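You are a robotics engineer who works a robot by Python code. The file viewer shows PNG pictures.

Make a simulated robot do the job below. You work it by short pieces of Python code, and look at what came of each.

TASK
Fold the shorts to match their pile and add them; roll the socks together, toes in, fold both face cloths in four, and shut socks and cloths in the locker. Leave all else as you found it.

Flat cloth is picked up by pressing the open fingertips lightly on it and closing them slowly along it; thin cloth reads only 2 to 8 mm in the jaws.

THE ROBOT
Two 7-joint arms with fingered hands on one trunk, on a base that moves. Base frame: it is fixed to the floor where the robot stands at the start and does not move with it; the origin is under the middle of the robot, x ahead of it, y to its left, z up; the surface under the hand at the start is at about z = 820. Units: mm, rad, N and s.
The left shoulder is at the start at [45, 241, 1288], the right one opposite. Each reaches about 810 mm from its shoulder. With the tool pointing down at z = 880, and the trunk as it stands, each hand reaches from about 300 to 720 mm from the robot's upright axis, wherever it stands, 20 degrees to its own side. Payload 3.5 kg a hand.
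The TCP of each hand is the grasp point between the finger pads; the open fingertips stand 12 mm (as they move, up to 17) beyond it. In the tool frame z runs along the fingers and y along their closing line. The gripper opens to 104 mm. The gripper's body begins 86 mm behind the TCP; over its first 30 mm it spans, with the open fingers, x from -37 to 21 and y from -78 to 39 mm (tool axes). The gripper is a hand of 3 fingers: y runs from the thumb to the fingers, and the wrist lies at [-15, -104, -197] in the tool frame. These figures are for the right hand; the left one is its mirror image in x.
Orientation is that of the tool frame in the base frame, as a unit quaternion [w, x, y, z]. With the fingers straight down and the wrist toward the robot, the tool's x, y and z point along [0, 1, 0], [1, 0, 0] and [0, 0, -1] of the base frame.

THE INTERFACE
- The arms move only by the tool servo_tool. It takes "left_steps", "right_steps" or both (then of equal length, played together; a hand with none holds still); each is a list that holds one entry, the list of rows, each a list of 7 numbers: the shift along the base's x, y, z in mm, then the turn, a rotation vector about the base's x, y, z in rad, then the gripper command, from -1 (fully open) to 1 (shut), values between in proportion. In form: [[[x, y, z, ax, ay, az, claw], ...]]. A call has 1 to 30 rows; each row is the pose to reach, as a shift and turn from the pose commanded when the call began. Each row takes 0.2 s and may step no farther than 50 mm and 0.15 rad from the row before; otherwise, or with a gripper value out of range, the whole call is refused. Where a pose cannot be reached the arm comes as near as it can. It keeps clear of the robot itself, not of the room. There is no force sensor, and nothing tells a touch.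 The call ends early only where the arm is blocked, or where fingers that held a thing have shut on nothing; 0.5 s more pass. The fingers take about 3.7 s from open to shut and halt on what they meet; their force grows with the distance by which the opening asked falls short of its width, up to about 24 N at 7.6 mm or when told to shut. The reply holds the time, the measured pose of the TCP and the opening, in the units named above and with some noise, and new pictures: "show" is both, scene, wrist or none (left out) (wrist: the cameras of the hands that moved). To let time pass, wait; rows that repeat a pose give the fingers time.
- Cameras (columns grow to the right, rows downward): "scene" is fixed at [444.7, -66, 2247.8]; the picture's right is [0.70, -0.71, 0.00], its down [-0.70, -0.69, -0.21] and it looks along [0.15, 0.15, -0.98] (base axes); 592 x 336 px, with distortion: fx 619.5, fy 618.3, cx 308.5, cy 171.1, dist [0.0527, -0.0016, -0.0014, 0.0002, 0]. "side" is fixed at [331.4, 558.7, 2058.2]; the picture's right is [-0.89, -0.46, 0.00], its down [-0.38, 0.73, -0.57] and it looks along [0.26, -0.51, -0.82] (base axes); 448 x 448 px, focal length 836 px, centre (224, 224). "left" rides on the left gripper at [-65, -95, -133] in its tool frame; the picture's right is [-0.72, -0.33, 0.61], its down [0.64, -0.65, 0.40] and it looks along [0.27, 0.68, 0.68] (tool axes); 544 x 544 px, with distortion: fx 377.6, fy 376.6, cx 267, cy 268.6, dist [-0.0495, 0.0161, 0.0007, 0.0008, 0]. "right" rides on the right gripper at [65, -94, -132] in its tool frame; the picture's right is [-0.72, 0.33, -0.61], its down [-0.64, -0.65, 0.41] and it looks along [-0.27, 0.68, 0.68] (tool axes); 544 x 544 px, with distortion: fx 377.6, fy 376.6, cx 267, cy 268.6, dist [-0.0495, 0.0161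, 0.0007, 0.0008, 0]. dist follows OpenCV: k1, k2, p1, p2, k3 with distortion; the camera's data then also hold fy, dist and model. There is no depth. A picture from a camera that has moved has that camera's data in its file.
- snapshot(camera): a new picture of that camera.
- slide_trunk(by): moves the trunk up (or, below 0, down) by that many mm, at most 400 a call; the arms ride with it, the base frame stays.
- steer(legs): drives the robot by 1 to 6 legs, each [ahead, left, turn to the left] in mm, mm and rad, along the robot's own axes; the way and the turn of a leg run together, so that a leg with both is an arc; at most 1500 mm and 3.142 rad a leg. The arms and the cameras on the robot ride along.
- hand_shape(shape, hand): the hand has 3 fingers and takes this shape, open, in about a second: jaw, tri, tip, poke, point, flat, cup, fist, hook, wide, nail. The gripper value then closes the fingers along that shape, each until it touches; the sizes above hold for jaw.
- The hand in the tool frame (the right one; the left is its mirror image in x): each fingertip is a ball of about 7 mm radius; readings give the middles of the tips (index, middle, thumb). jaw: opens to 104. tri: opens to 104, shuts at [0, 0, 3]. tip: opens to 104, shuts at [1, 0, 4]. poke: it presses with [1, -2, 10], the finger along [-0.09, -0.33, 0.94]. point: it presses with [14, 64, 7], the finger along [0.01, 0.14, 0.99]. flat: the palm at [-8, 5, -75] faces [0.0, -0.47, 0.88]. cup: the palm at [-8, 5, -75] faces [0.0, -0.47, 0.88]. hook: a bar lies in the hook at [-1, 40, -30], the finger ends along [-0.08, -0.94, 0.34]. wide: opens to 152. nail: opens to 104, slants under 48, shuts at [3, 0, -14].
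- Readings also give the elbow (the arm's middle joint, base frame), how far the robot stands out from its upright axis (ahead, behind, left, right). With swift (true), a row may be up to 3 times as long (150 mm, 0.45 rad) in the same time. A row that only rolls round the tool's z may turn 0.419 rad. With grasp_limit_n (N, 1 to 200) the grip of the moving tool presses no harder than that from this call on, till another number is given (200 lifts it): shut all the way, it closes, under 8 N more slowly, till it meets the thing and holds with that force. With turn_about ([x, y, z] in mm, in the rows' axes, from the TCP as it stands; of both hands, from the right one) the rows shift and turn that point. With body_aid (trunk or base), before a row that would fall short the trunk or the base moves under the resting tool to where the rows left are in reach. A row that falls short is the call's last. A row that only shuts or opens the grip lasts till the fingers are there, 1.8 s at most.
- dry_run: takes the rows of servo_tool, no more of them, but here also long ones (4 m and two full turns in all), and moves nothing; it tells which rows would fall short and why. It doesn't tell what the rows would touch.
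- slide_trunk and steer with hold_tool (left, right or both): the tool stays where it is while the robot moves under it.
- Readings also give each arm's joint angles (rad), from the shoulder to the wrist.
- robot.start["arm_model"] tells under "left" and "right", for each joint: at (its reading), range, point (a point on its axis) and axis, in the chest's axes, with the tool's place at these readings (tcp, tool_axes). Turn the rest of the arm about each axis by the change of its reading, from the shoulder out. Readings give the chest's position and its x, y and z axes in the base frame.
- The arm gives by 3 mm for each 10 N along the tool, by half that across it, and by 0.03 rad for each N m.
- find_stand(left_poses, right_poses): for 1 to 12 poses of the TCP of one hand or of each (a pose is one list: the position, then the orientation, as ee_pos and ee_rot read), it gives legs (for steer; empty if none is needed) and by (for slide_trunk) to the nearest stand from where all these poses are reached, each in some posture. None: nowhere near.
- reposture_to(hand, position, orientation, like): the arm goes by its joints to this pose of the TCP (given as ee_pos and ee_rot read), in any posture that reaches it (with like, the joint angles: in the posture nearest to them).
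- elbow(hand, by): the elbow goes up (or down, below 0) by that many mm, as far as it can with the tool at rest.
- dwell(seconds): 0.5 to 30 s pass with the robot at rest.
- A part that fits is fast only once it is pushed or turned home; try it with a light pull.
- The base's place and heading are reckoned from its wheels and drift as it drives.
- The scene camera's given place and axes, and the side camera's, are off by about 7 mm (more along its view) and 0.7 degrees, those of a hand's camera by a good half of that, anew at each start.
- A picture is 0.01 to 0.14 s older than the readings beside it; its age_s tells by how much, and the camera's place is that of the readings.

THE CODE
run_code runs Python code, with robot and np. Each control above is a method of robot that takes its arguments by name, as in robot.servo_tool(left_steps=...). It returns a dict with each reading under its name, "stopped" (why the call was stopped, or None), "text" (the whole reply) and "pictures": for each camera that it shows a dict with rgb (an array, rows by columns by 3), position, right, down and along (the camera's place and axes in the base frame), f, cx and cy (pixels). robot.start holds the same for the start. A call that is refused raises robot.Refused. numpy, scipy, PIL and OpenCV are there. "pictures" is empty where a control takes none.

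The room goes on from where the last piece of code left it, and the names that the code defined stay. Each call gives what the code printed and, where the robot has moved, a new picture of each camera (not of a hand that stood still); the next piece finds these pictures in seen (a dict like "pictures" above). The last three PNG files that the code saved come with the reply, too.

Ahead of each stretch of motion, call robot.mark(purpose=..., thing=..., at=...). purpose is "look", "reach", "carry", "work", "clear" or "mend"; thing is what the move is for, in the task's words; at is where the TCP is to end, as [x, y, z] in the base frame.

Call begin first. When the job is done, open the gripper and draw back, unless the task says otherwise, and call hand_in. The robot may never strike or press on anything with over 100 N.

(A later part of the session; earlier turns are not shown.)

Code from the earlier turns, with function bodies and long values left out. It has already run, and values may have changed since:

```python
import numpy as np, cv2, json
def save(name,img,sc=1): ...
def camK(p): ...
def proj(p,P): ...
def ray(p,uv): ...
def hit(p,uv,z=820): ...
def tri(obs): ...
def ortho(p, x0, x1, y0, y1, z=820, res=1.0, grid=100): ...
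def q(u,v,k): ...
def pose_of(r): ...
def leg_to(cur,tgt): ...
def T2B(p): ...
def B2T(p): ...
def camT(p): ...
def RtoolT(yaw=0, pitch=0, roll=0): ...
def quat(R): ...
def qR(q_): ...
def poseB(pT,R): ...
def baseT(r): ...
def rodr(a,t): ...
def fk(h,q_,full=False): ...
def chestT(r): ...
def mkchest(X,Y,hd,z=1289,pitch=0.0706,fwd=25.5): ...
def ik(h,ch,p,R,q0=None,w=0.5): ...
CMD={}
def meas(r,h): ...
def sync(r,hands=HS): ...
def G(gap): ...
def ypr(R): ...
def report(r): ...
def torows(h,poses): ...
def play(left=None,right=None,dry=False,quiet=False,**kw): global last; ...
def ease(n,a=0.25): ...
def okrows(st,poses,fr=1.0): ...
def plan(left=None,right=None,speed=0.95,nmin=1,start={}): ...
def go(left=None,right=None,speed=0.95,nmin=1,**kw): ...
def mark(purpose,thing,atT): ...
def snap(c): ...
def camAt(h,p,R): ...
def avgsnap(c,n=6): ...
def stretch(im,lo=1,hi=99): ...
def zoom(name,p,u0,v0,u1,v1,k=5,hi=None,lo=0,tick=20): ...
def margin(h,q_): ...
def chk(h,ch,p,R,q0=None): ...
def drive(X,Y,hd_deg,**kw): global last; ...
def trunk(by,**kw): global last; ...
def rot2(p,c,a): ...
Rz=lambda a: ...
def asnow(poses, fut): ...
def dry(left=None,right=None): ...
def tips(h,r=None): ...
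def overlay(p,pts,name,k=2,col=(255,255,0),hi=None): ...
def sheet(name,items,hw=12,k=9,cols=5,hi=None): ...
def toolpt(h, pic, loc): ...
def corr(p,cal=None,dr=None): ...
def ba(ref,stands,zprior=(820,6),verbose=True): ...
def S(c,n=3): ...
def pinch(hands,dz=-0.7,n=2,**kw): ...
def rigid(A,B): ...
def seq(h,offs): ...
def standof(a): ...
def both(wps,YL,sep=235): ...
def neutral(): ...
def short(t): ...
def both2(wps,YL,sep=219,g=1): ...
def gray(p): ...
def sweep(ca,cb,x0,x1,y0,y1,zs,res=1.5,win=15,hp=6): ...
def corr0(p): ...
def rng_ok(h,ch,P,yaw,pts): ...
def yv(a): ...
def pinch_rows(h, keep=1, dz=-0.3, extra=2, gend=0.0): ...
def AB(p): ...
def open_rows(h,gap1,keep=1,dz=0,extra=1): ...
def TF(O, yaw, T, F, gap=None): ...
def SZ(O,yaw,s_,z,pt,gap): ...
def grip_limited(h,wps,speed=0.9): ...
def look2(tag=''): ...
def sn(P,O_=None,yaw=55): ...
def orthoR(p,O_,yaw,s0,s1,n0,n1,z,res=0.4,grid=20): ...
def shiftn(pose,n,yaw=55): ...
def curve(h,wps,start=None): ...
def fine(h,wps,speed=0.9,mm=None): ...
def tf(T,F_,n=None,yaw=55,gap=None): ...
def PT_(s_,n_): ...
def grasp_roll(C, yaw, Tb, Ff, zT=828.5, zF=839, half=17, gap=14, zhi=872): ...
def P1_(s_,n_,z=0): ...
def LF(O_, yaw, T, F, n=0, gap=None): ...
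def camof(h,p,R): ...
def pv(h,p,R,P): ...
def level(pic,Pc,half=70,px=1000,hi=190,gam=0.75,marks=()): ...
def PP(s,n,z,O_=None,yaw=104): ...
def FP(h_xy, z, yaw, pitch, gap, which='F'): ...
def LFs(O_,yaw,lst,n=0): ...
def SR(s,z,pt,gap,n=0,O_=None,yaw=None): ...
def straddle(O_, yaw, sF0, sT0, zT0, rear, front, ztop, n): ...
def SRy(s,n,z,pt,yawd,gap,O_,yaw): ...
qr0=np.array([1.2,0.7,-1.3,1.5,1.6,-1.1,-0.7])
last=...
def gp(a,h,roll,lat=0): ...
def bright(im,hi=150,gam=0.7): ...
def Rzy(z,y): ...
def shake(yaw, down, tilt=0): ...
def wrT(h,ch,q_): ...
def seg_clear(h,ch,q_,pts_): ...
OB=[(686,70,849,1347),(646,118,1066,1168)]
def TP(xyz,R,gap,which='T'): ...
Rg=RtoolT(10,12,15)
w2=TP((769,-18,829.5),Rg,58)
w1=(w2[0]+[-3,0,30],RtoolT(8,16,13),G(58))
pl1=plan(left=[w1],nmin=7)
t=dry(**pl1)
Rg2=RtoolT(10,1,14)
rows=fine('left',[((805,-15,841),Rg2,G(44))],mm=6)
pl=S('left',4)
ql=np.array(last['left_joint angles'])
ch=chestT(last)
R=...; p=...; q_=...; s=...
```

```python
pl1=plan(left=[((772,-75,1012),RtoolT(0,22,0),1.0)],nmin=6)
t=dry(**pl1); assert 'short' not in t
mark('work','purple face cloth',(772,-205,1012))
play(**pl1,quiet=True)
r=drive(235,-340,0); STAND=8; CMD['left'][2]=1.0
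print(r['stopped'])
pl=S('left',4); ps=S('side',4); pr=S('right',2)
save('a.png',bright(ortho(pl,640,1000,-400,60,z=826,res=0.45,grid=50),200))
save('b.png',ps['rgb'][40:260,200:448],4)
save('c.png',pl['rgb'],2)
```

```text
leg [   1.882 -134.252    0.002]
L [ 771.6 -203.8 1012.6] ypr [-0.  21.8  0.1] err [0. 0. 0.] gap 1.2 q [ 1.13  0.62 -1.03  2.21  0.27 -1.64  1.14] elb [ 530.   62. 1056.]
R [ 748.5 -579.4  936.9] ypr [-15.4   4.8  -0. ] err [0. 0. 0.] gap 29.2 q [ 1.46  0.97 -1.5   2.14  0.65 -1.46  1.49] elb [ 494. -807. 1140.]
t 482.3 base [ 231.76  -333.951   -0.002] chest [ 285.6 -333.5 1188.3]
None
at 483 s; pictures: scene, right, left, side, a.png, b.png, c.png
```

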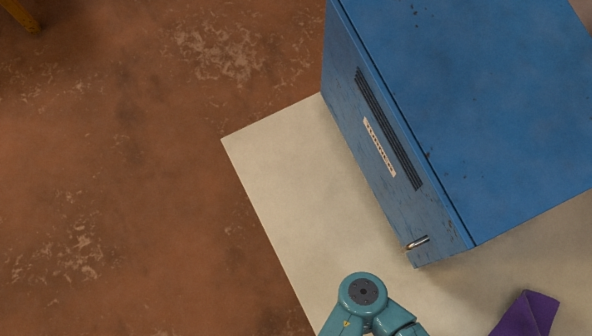

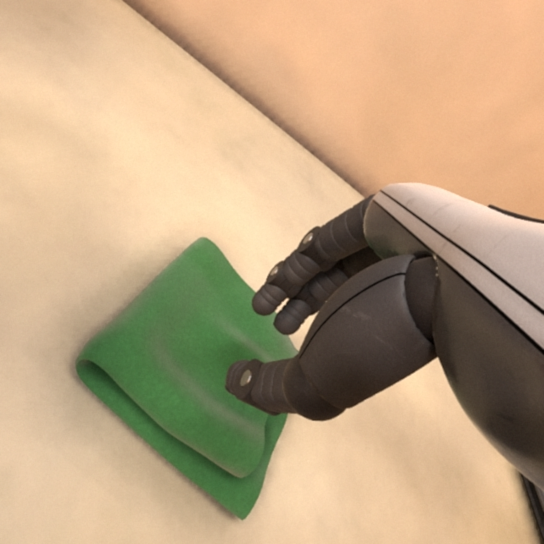

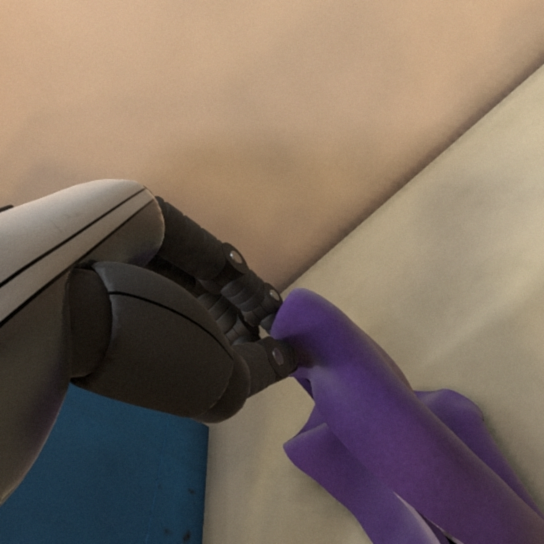

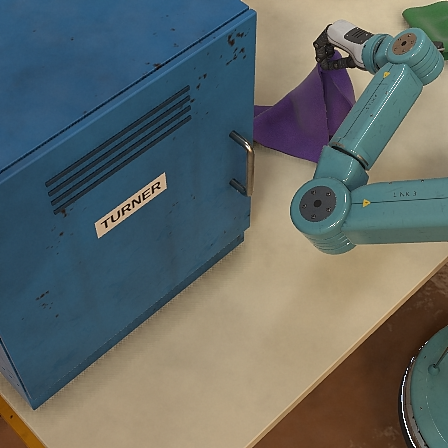

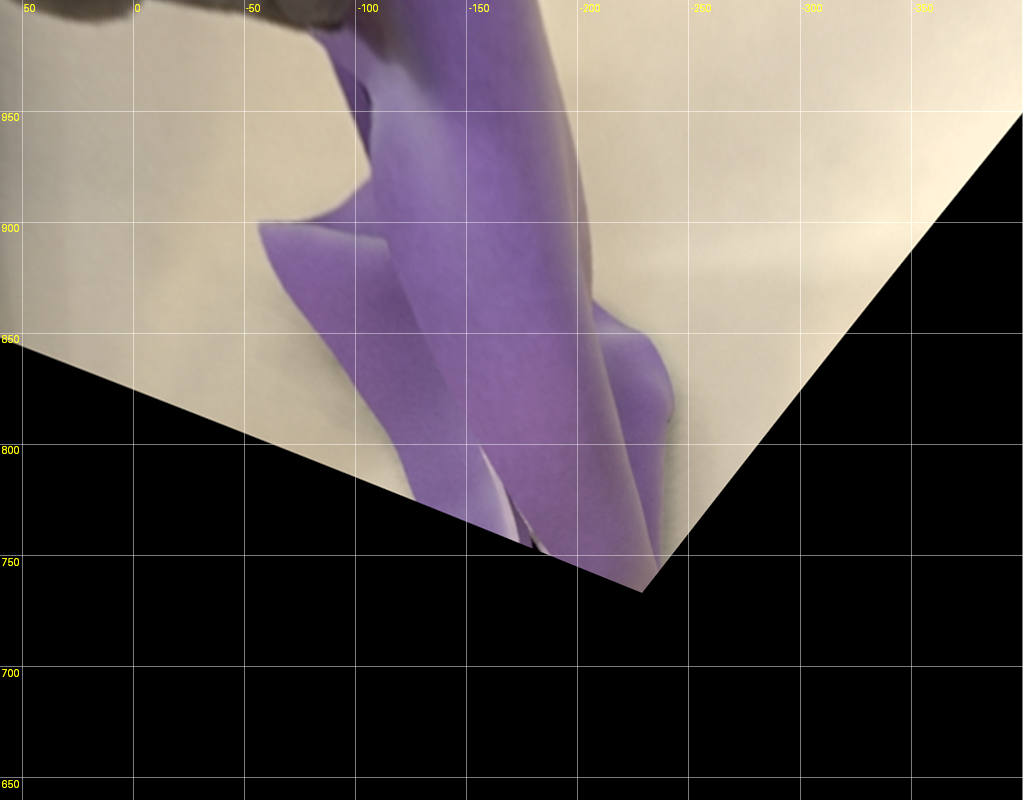

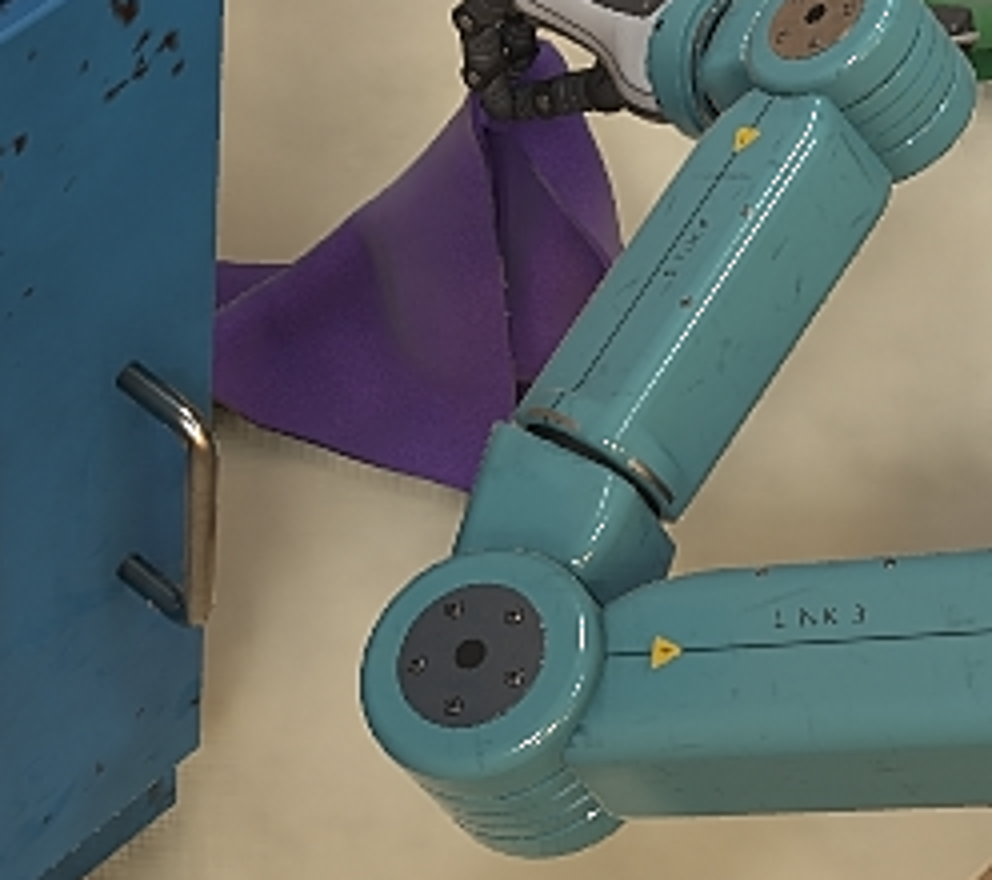

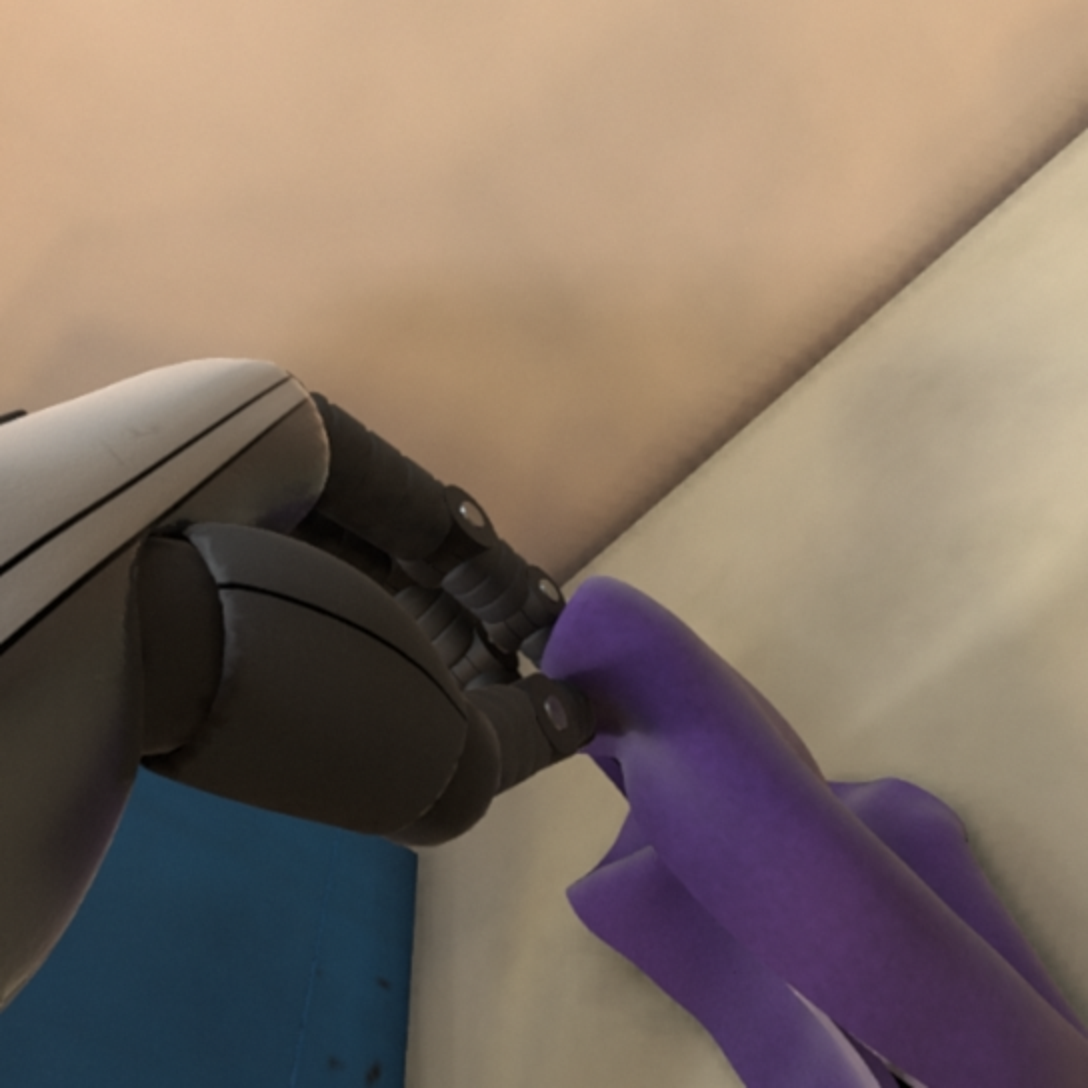

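```python
pl1=plan(right=[((660,-610,925),RtoolT(55,20,0),G(30))],nmin=8)
t=dry(**pl1); print(t); assert 'short' not in t
mark('reach','purple face cloth',(660,-610,925))
play(**pl1)
pr=S('right',4)
save('a.png',level(pr,(760,-190,890),half=170,px=1100,hi=230,gam=0.7))
save('c.png',pr['rgb'],2)
```

```text
every row is in reach
L [ 771.5 -204.6 1012.7] ypr [-0.  21.8  0.1] err [-0.1 -0.8  0.1] gap 1.2 q [ 1.13  0.62 -1.03  2.21  0.27 -1.64  1.14] elb [ 531.   61. 1056.]
R [ 659.9 -610.6  925. ] ypr [55.1 19.9 -0. ] err [-0.1 -0.6  0. ] gap 30.8 q [ 1.36  1.53 -1.6   2.08  2.23 -0.42 -1.03] elb [ 344. -875. 1170.]
t 485.4 base [ 231.798 -334.362   -0.002] chest [ 285.5 -334.4 1188.3]
at 485 s; pictures: scene, right, side, a.png, c.png
```

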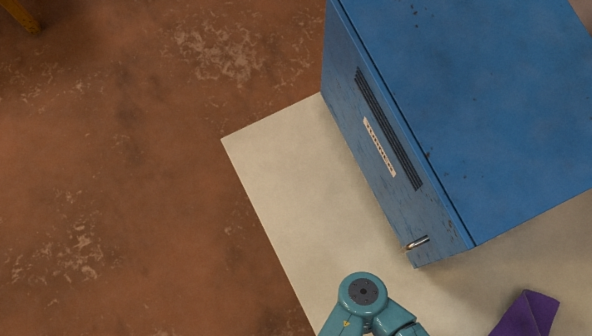

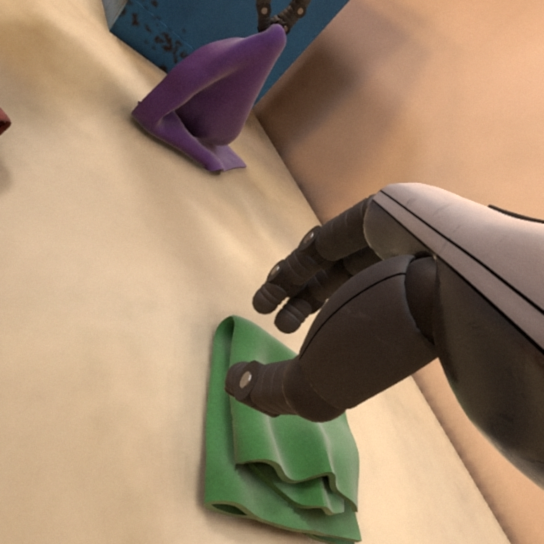

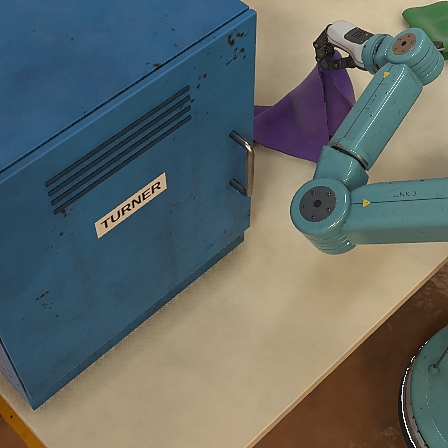

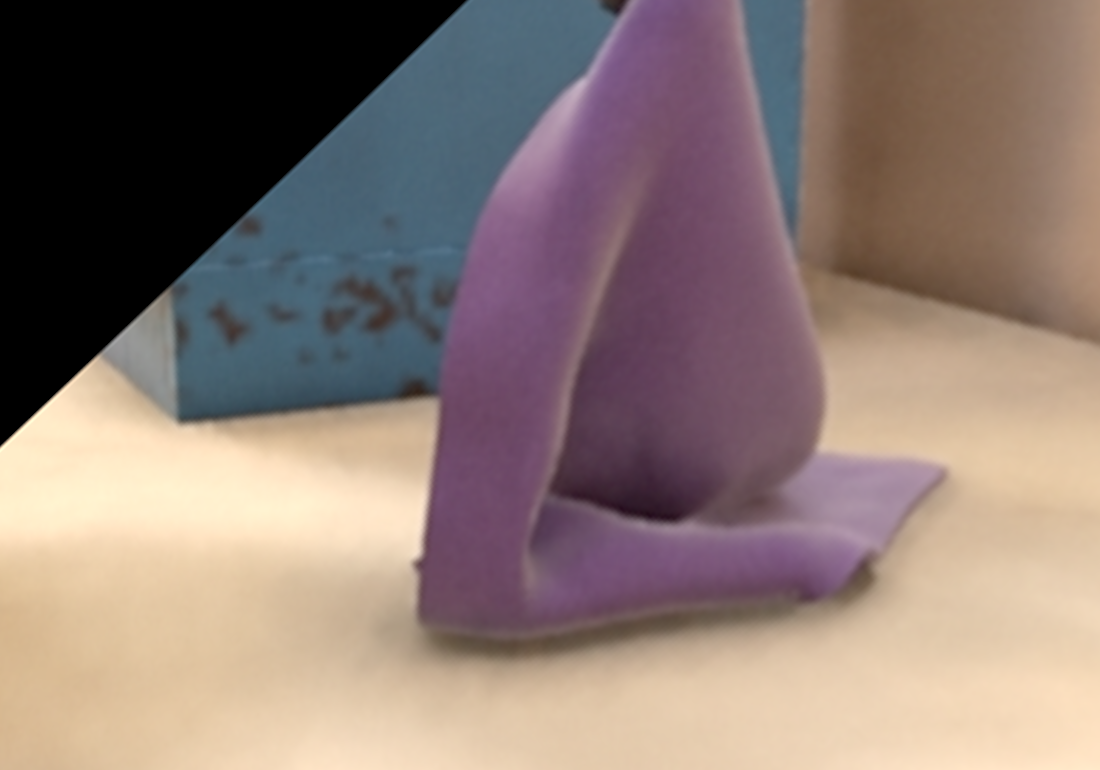

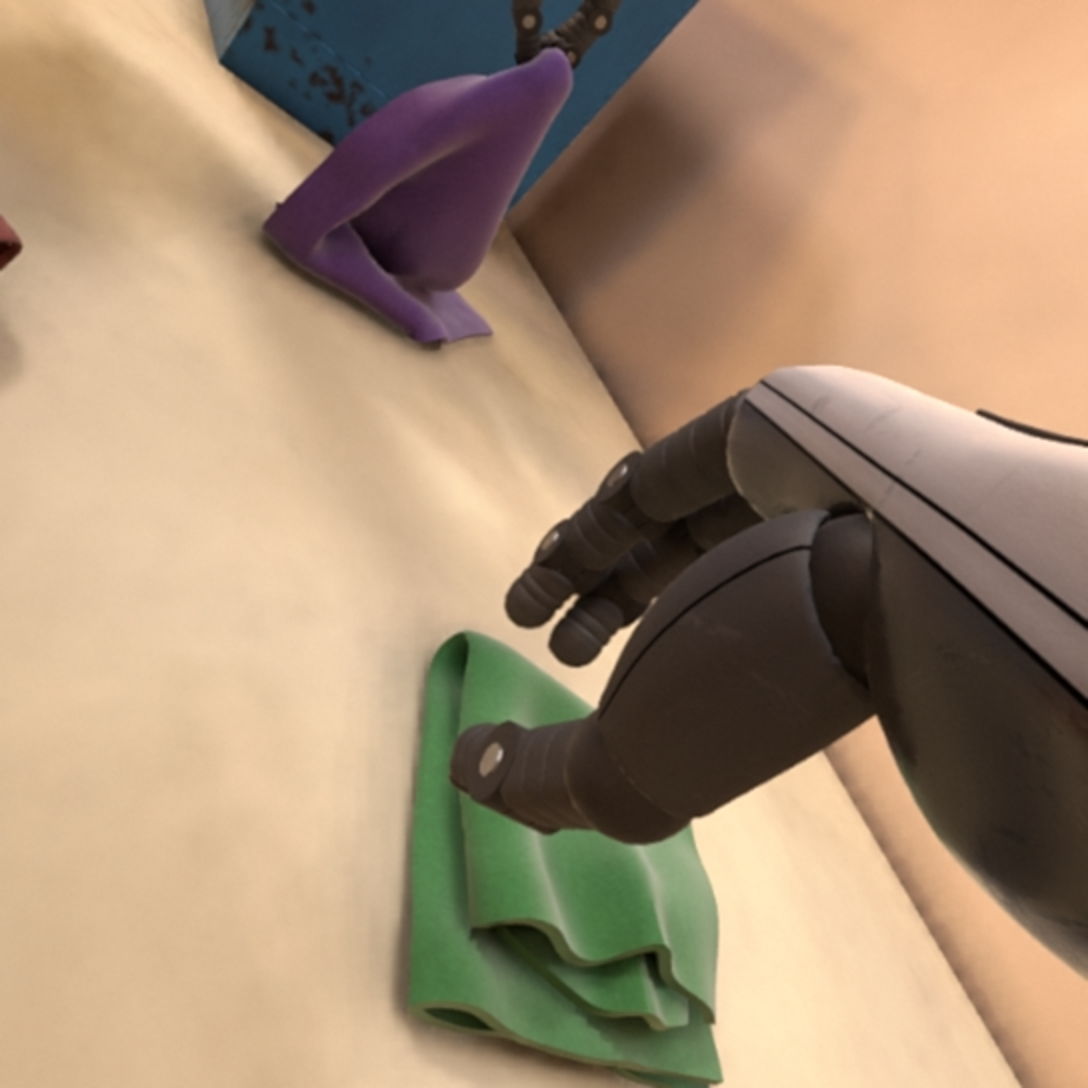

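```python
for z in (823,828,835): print(z,'C4',hit(pr,(138.5,102.5),z).round(0),'apex',hit(pr,(132,116),z).round(0),'C3',hit(pr,(246,168),z).round(0),'side C4',hit(ps,(331.5,167.5),z).round(0))
print([hit(ps,uv,825).round(0) for uv in [(254,140),(285,153),(317,162.5)]])
pc=S('scene',5)
save('a.png',bright(ortho(pc,680,980,-250,60,z=826,res=0.35,grid=50)))
save('b.png',level(pr,(725,-190,840),half=60,px=900,hi=200,gam=0.7))
```

```text
823 C4 [ 730. -150.  823.] apex [ 713. -206.  823.] C3 [ 957. -139.  823.] side C4 [ 711. -193.  823.]
828 C4 [ 725. -164.  828.] apex [ 708. -218.  828.] C3 [ 946. -153.  828.] side C4 [ 708. -190.  828.]
835 C4 [ 718. -183.  835.] apex [ 701. -235.  835.] C3 [ 930. -172.  835.] side C4 [ 705. -185.  835.]
[array([ 859., -133.,  825.]), array([ 795., -153.,  825.]), array([ 737., -181.,  825.])]
at 485 s; pictures: a.png, b.png
```

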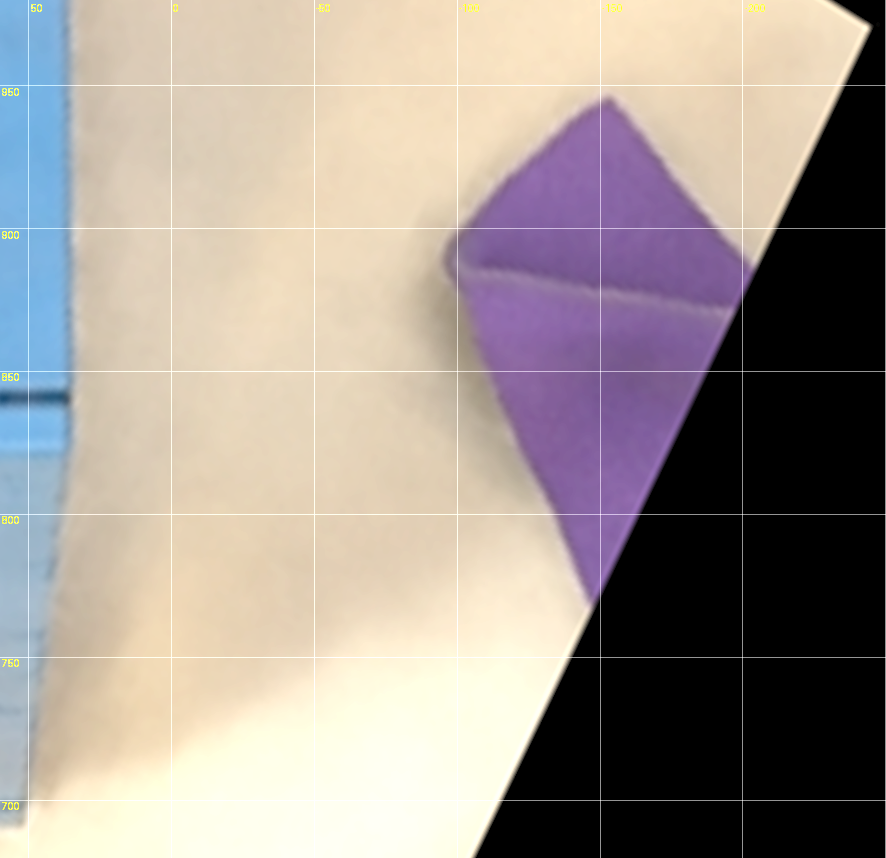

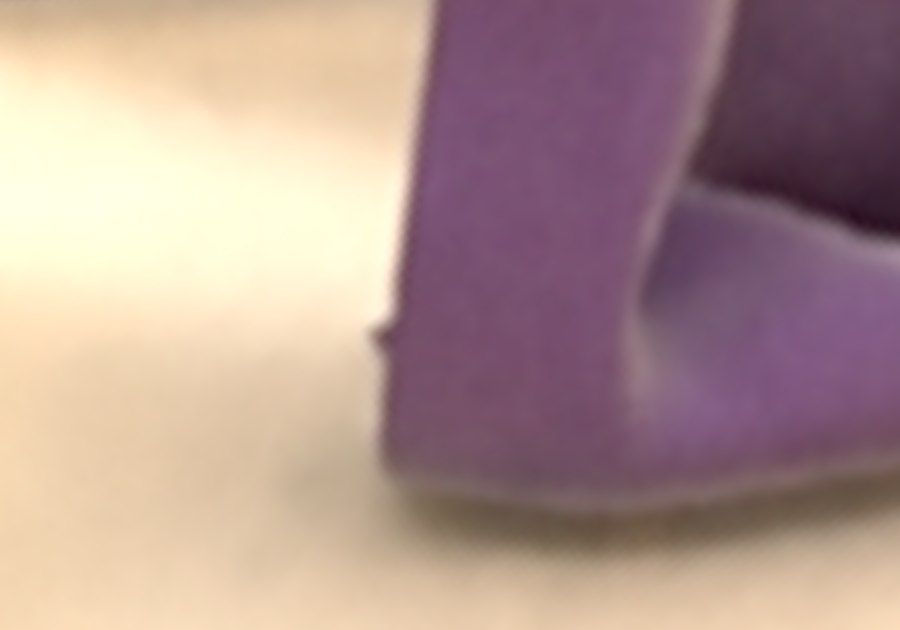

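```python
ql=np.array(last['left_joint angles']); qr=np.array(last['right_joint angles']); ch=chestT(last)
for p,R in [((745,-350,1160),RtoolT(-20,30,-30)),((745,-350,1160),RtoolT(0,30,-35)),((745,-350,1160),RtoolT(10,30,-45)),((730,-360,1170),RtoolT(0,35,-45)),((750,-190,1158),RtoolT(0,30,-35)),((750,-190,1158),RtoolT(15,30,-45))]:
    q_,s=chk('left',ch,p,R,ql); print(p,s[:66],wrT('left',ch,q_))
for p,R in [((710,-375,885),shake(35,35)),((710,-375,885),shake(45,35,15)),((710,-375,885),shake(25,40,20)),((710,-375,885),shake(45,45,0))]:
    q_,s=chk('right',ch,p,R,qr0); print(p,s[:70],wrT('right',ch,q_))
print(qr0,qr)
```

```text
(745, -350, 1160) l e=0 m=0.40 q=[ 1.22  0.46 -0.75  2.12  0.77 -1.17  0.99] elb=[28 (array([ 561.,   22., 1072.]), array([ 622., -186., 1249.]))
(745, -350, 1160) l e=0 m=0.28 q=[ 1.21  0.36 -0.83  2.23  0.38 -1.45  1.32] elb=[29 (array([ 569.,   -9., 1062.]), array([ 578., -224., 1240.]))
(745, -350, 1160) l e=0 m=0.24 q=[ 1.12  0.33 -0.84  2.28  0.2  -1.45  1.46] elb=[ 2 (array([ 558.,  -16., 1038.]), array([ 566., -229., 1219.]))
(730, -360, 1170) l e=0 m=0.22 q=[ 1.1   0.4  -0.8   2.3   0.31 -1.24  1.36] elb=[ 2 (array([ 550.,    5., 1037.]), array([ 571., -210., 1216.]))
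(750, -190, 1158) l e=0 m=0.19 q=[ 1.01  0.92 -0.51  2.32  0.81 -1.1   1.17] elb=[19 (array([ 471.,  137., 1079.]), array([ 583.,  -64., 1238.]))
(750, -190, 1158) l e=0 m=0.09 q=[ 0.91  0.84 -0.49  2.42  0.51 -1.21  1.43] elb=[ 2 (array([ 471.,  121., 1051.]), array([ 562.,  -85., 1217.]))
(710, -375, 885) r e=0 m=0.43 q=[ 0.28  0.18 -0.91  2.09  2.43  1.43 -1.  ] elb=[ 120.  (array([ 364., -605.,  890.]), array([ 511., -387.,  986.]))
(710, -375, 885) r e=0 m=0.33 q=[ 0.38  0.45 -1.01  2.13  2.53  1.18 -1.05] elb=[ 138.  (array([ 386., -683.,  914.]), array([ 510., -438.,  964.]))
(710, -375, 885) r e=0 m=0.36 q=[ 0.07 -0.04 -0.75  2.02  2.13  1.19 -1.37] elb=[  62.  (array([ 305., -542.,  884.]), array([ 505., -368.,  974.]))
(710, -375, 885) r e=0 m=0.32 q=[ 0.1  -0.08 -0.58  2.14 -0.58 -1.29  1.5 ] elb=[  73.  (array([ 316., -534.,  885.]), array([ 530., -407., 1014.]))
[ 1.2  0.7 -1.3  1.5  1.6 -1.1 -0.7] [ 1.356  1.529 -1.6    2.075  2.229 -0.422 -1.035]
at 485 s; pictures: none, as the robot has not moved
```

```python
pl1=plan(left=[((760,-240,1100),RtoolT(0,27,-15),1.0),((745,-345,1170),RtoolT(0,30,-35),1.0)],nmin=12)
t=dry(**pl1); assert 'short' not in t
mark('work','purple face cloth',(745,-345,1170))
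play(**pl1)
pr=S('right',4); ps=S('side',4); pl=S('left',3)
save('a.png',level(pr,(770,-310,940),half=200,px=1100,hi=230,gam=0.7))
save('b.png',ps['rgb'][0:200,220:448],4)
save('c.png',pl['rgb'],2)
```

```text
L [ 744.6 -345.6 1170.3] ypr [  0.   30.1 -35.1] err [-0.4 -0.6  0.3] gap 0.0 q [ 1.23  0.36 -0.81  2.23  0.41 -1.46  1.32] elb [ 571.   -6. 1070.]
R [ 659.8 -610.4  925. ] ypr [55.1 19.9  0.1] err [-0.2 -0.4  0. ] gap 30.8 q [ 1.36  1.53 -1.6   2.08  2.23 -0.42 -1.03] elb [ 344. -875. 1170.]
t 488.3 base [ 231.798 -334.362   -0.002] chest [ 285.5 -334.3 1188.3]
at 492 s; pictures: scene, left, side, a.png, b.png, c.png
```

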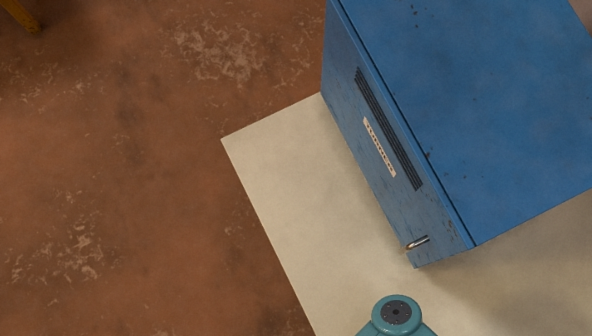

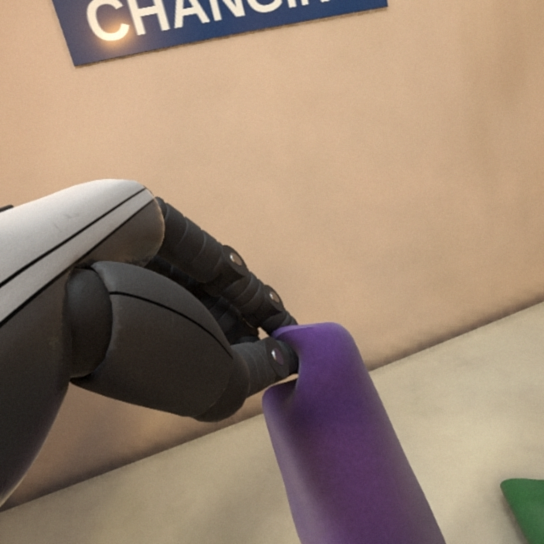

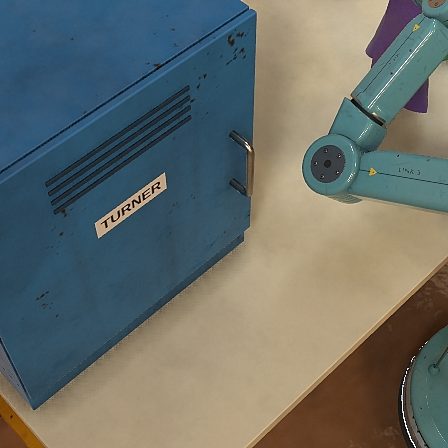

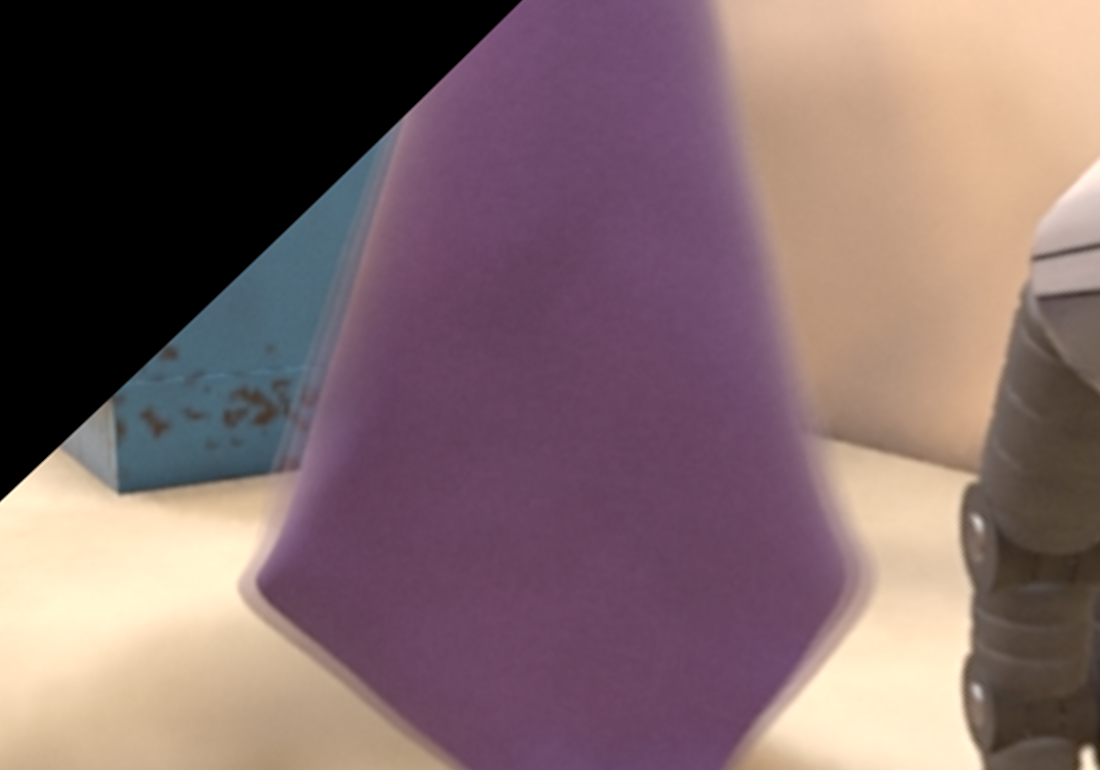

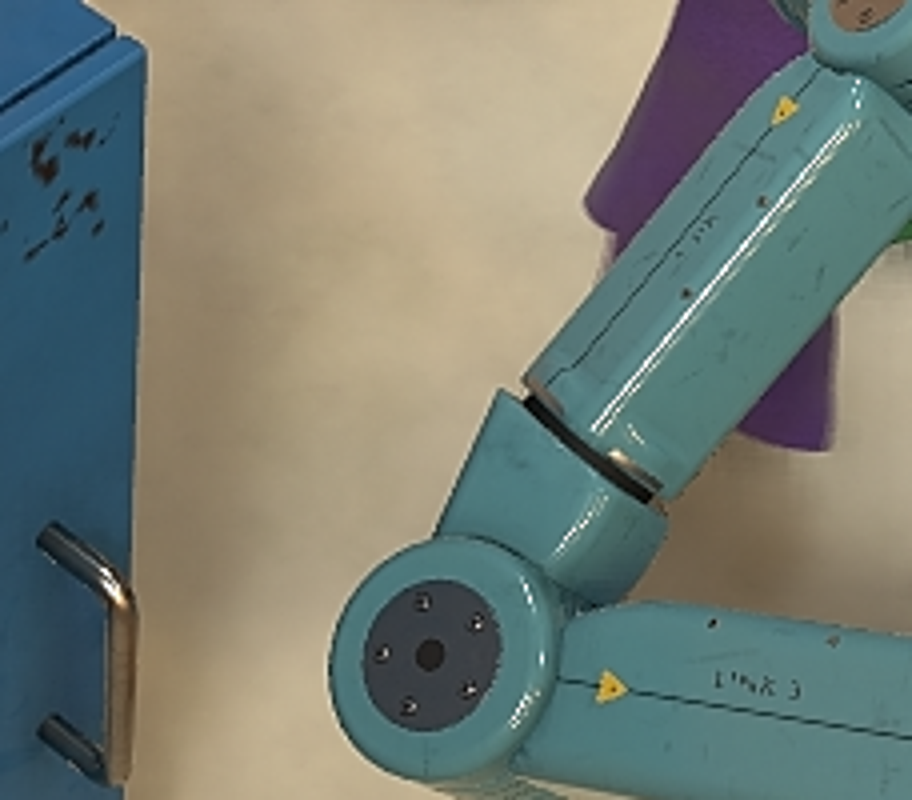

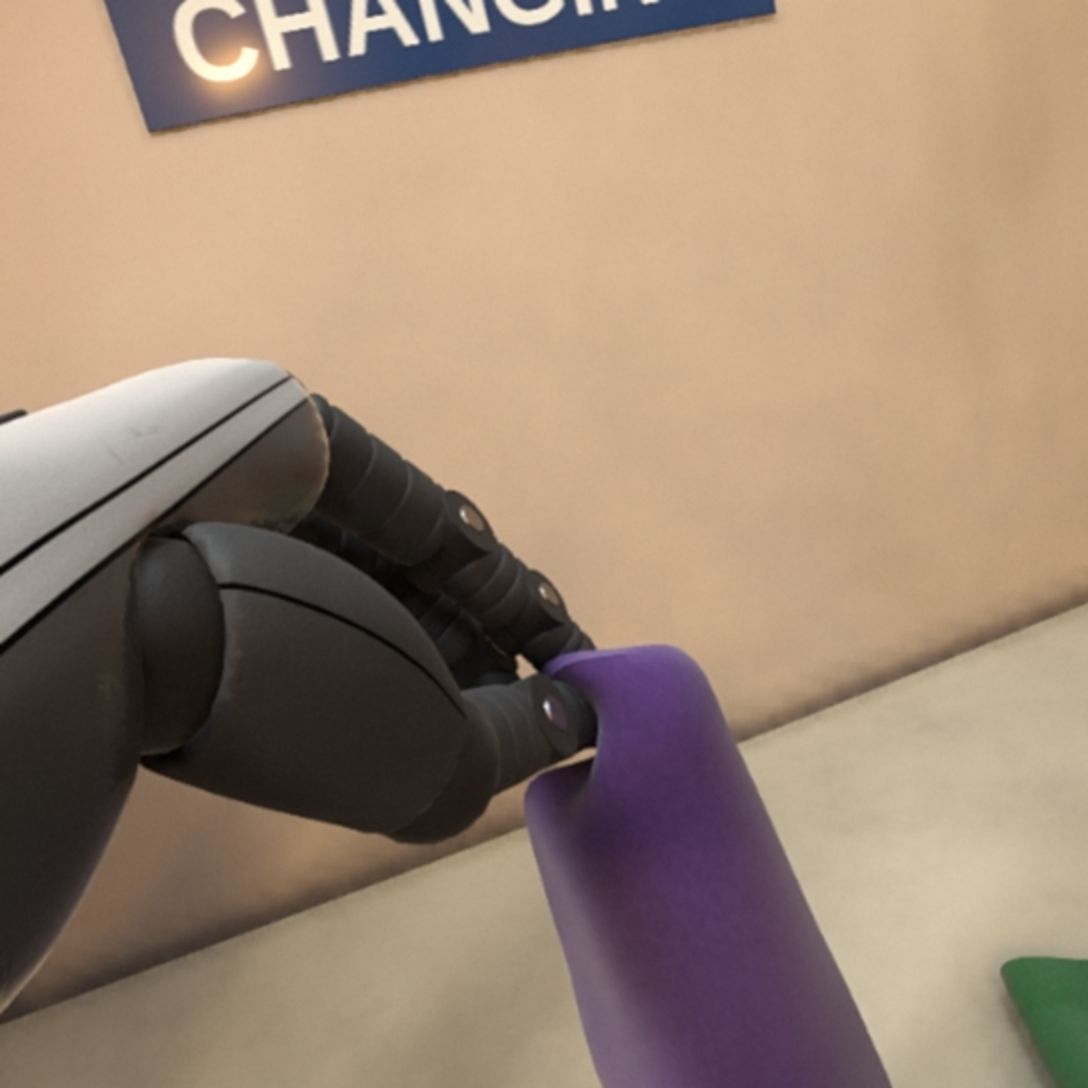

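```python
pr=S('right',1); ps=S('side',2)
save('a.png',level(pr,(750,-345,930),half=260,px=1100,hi=230,gam=0.7))
save('b.png',ps['rgb'][0:200,220:448],4)
save('c.png',pr['rgb'],2)
```

```text
at 492 s; pictures: a.png, b.png, c.png
```

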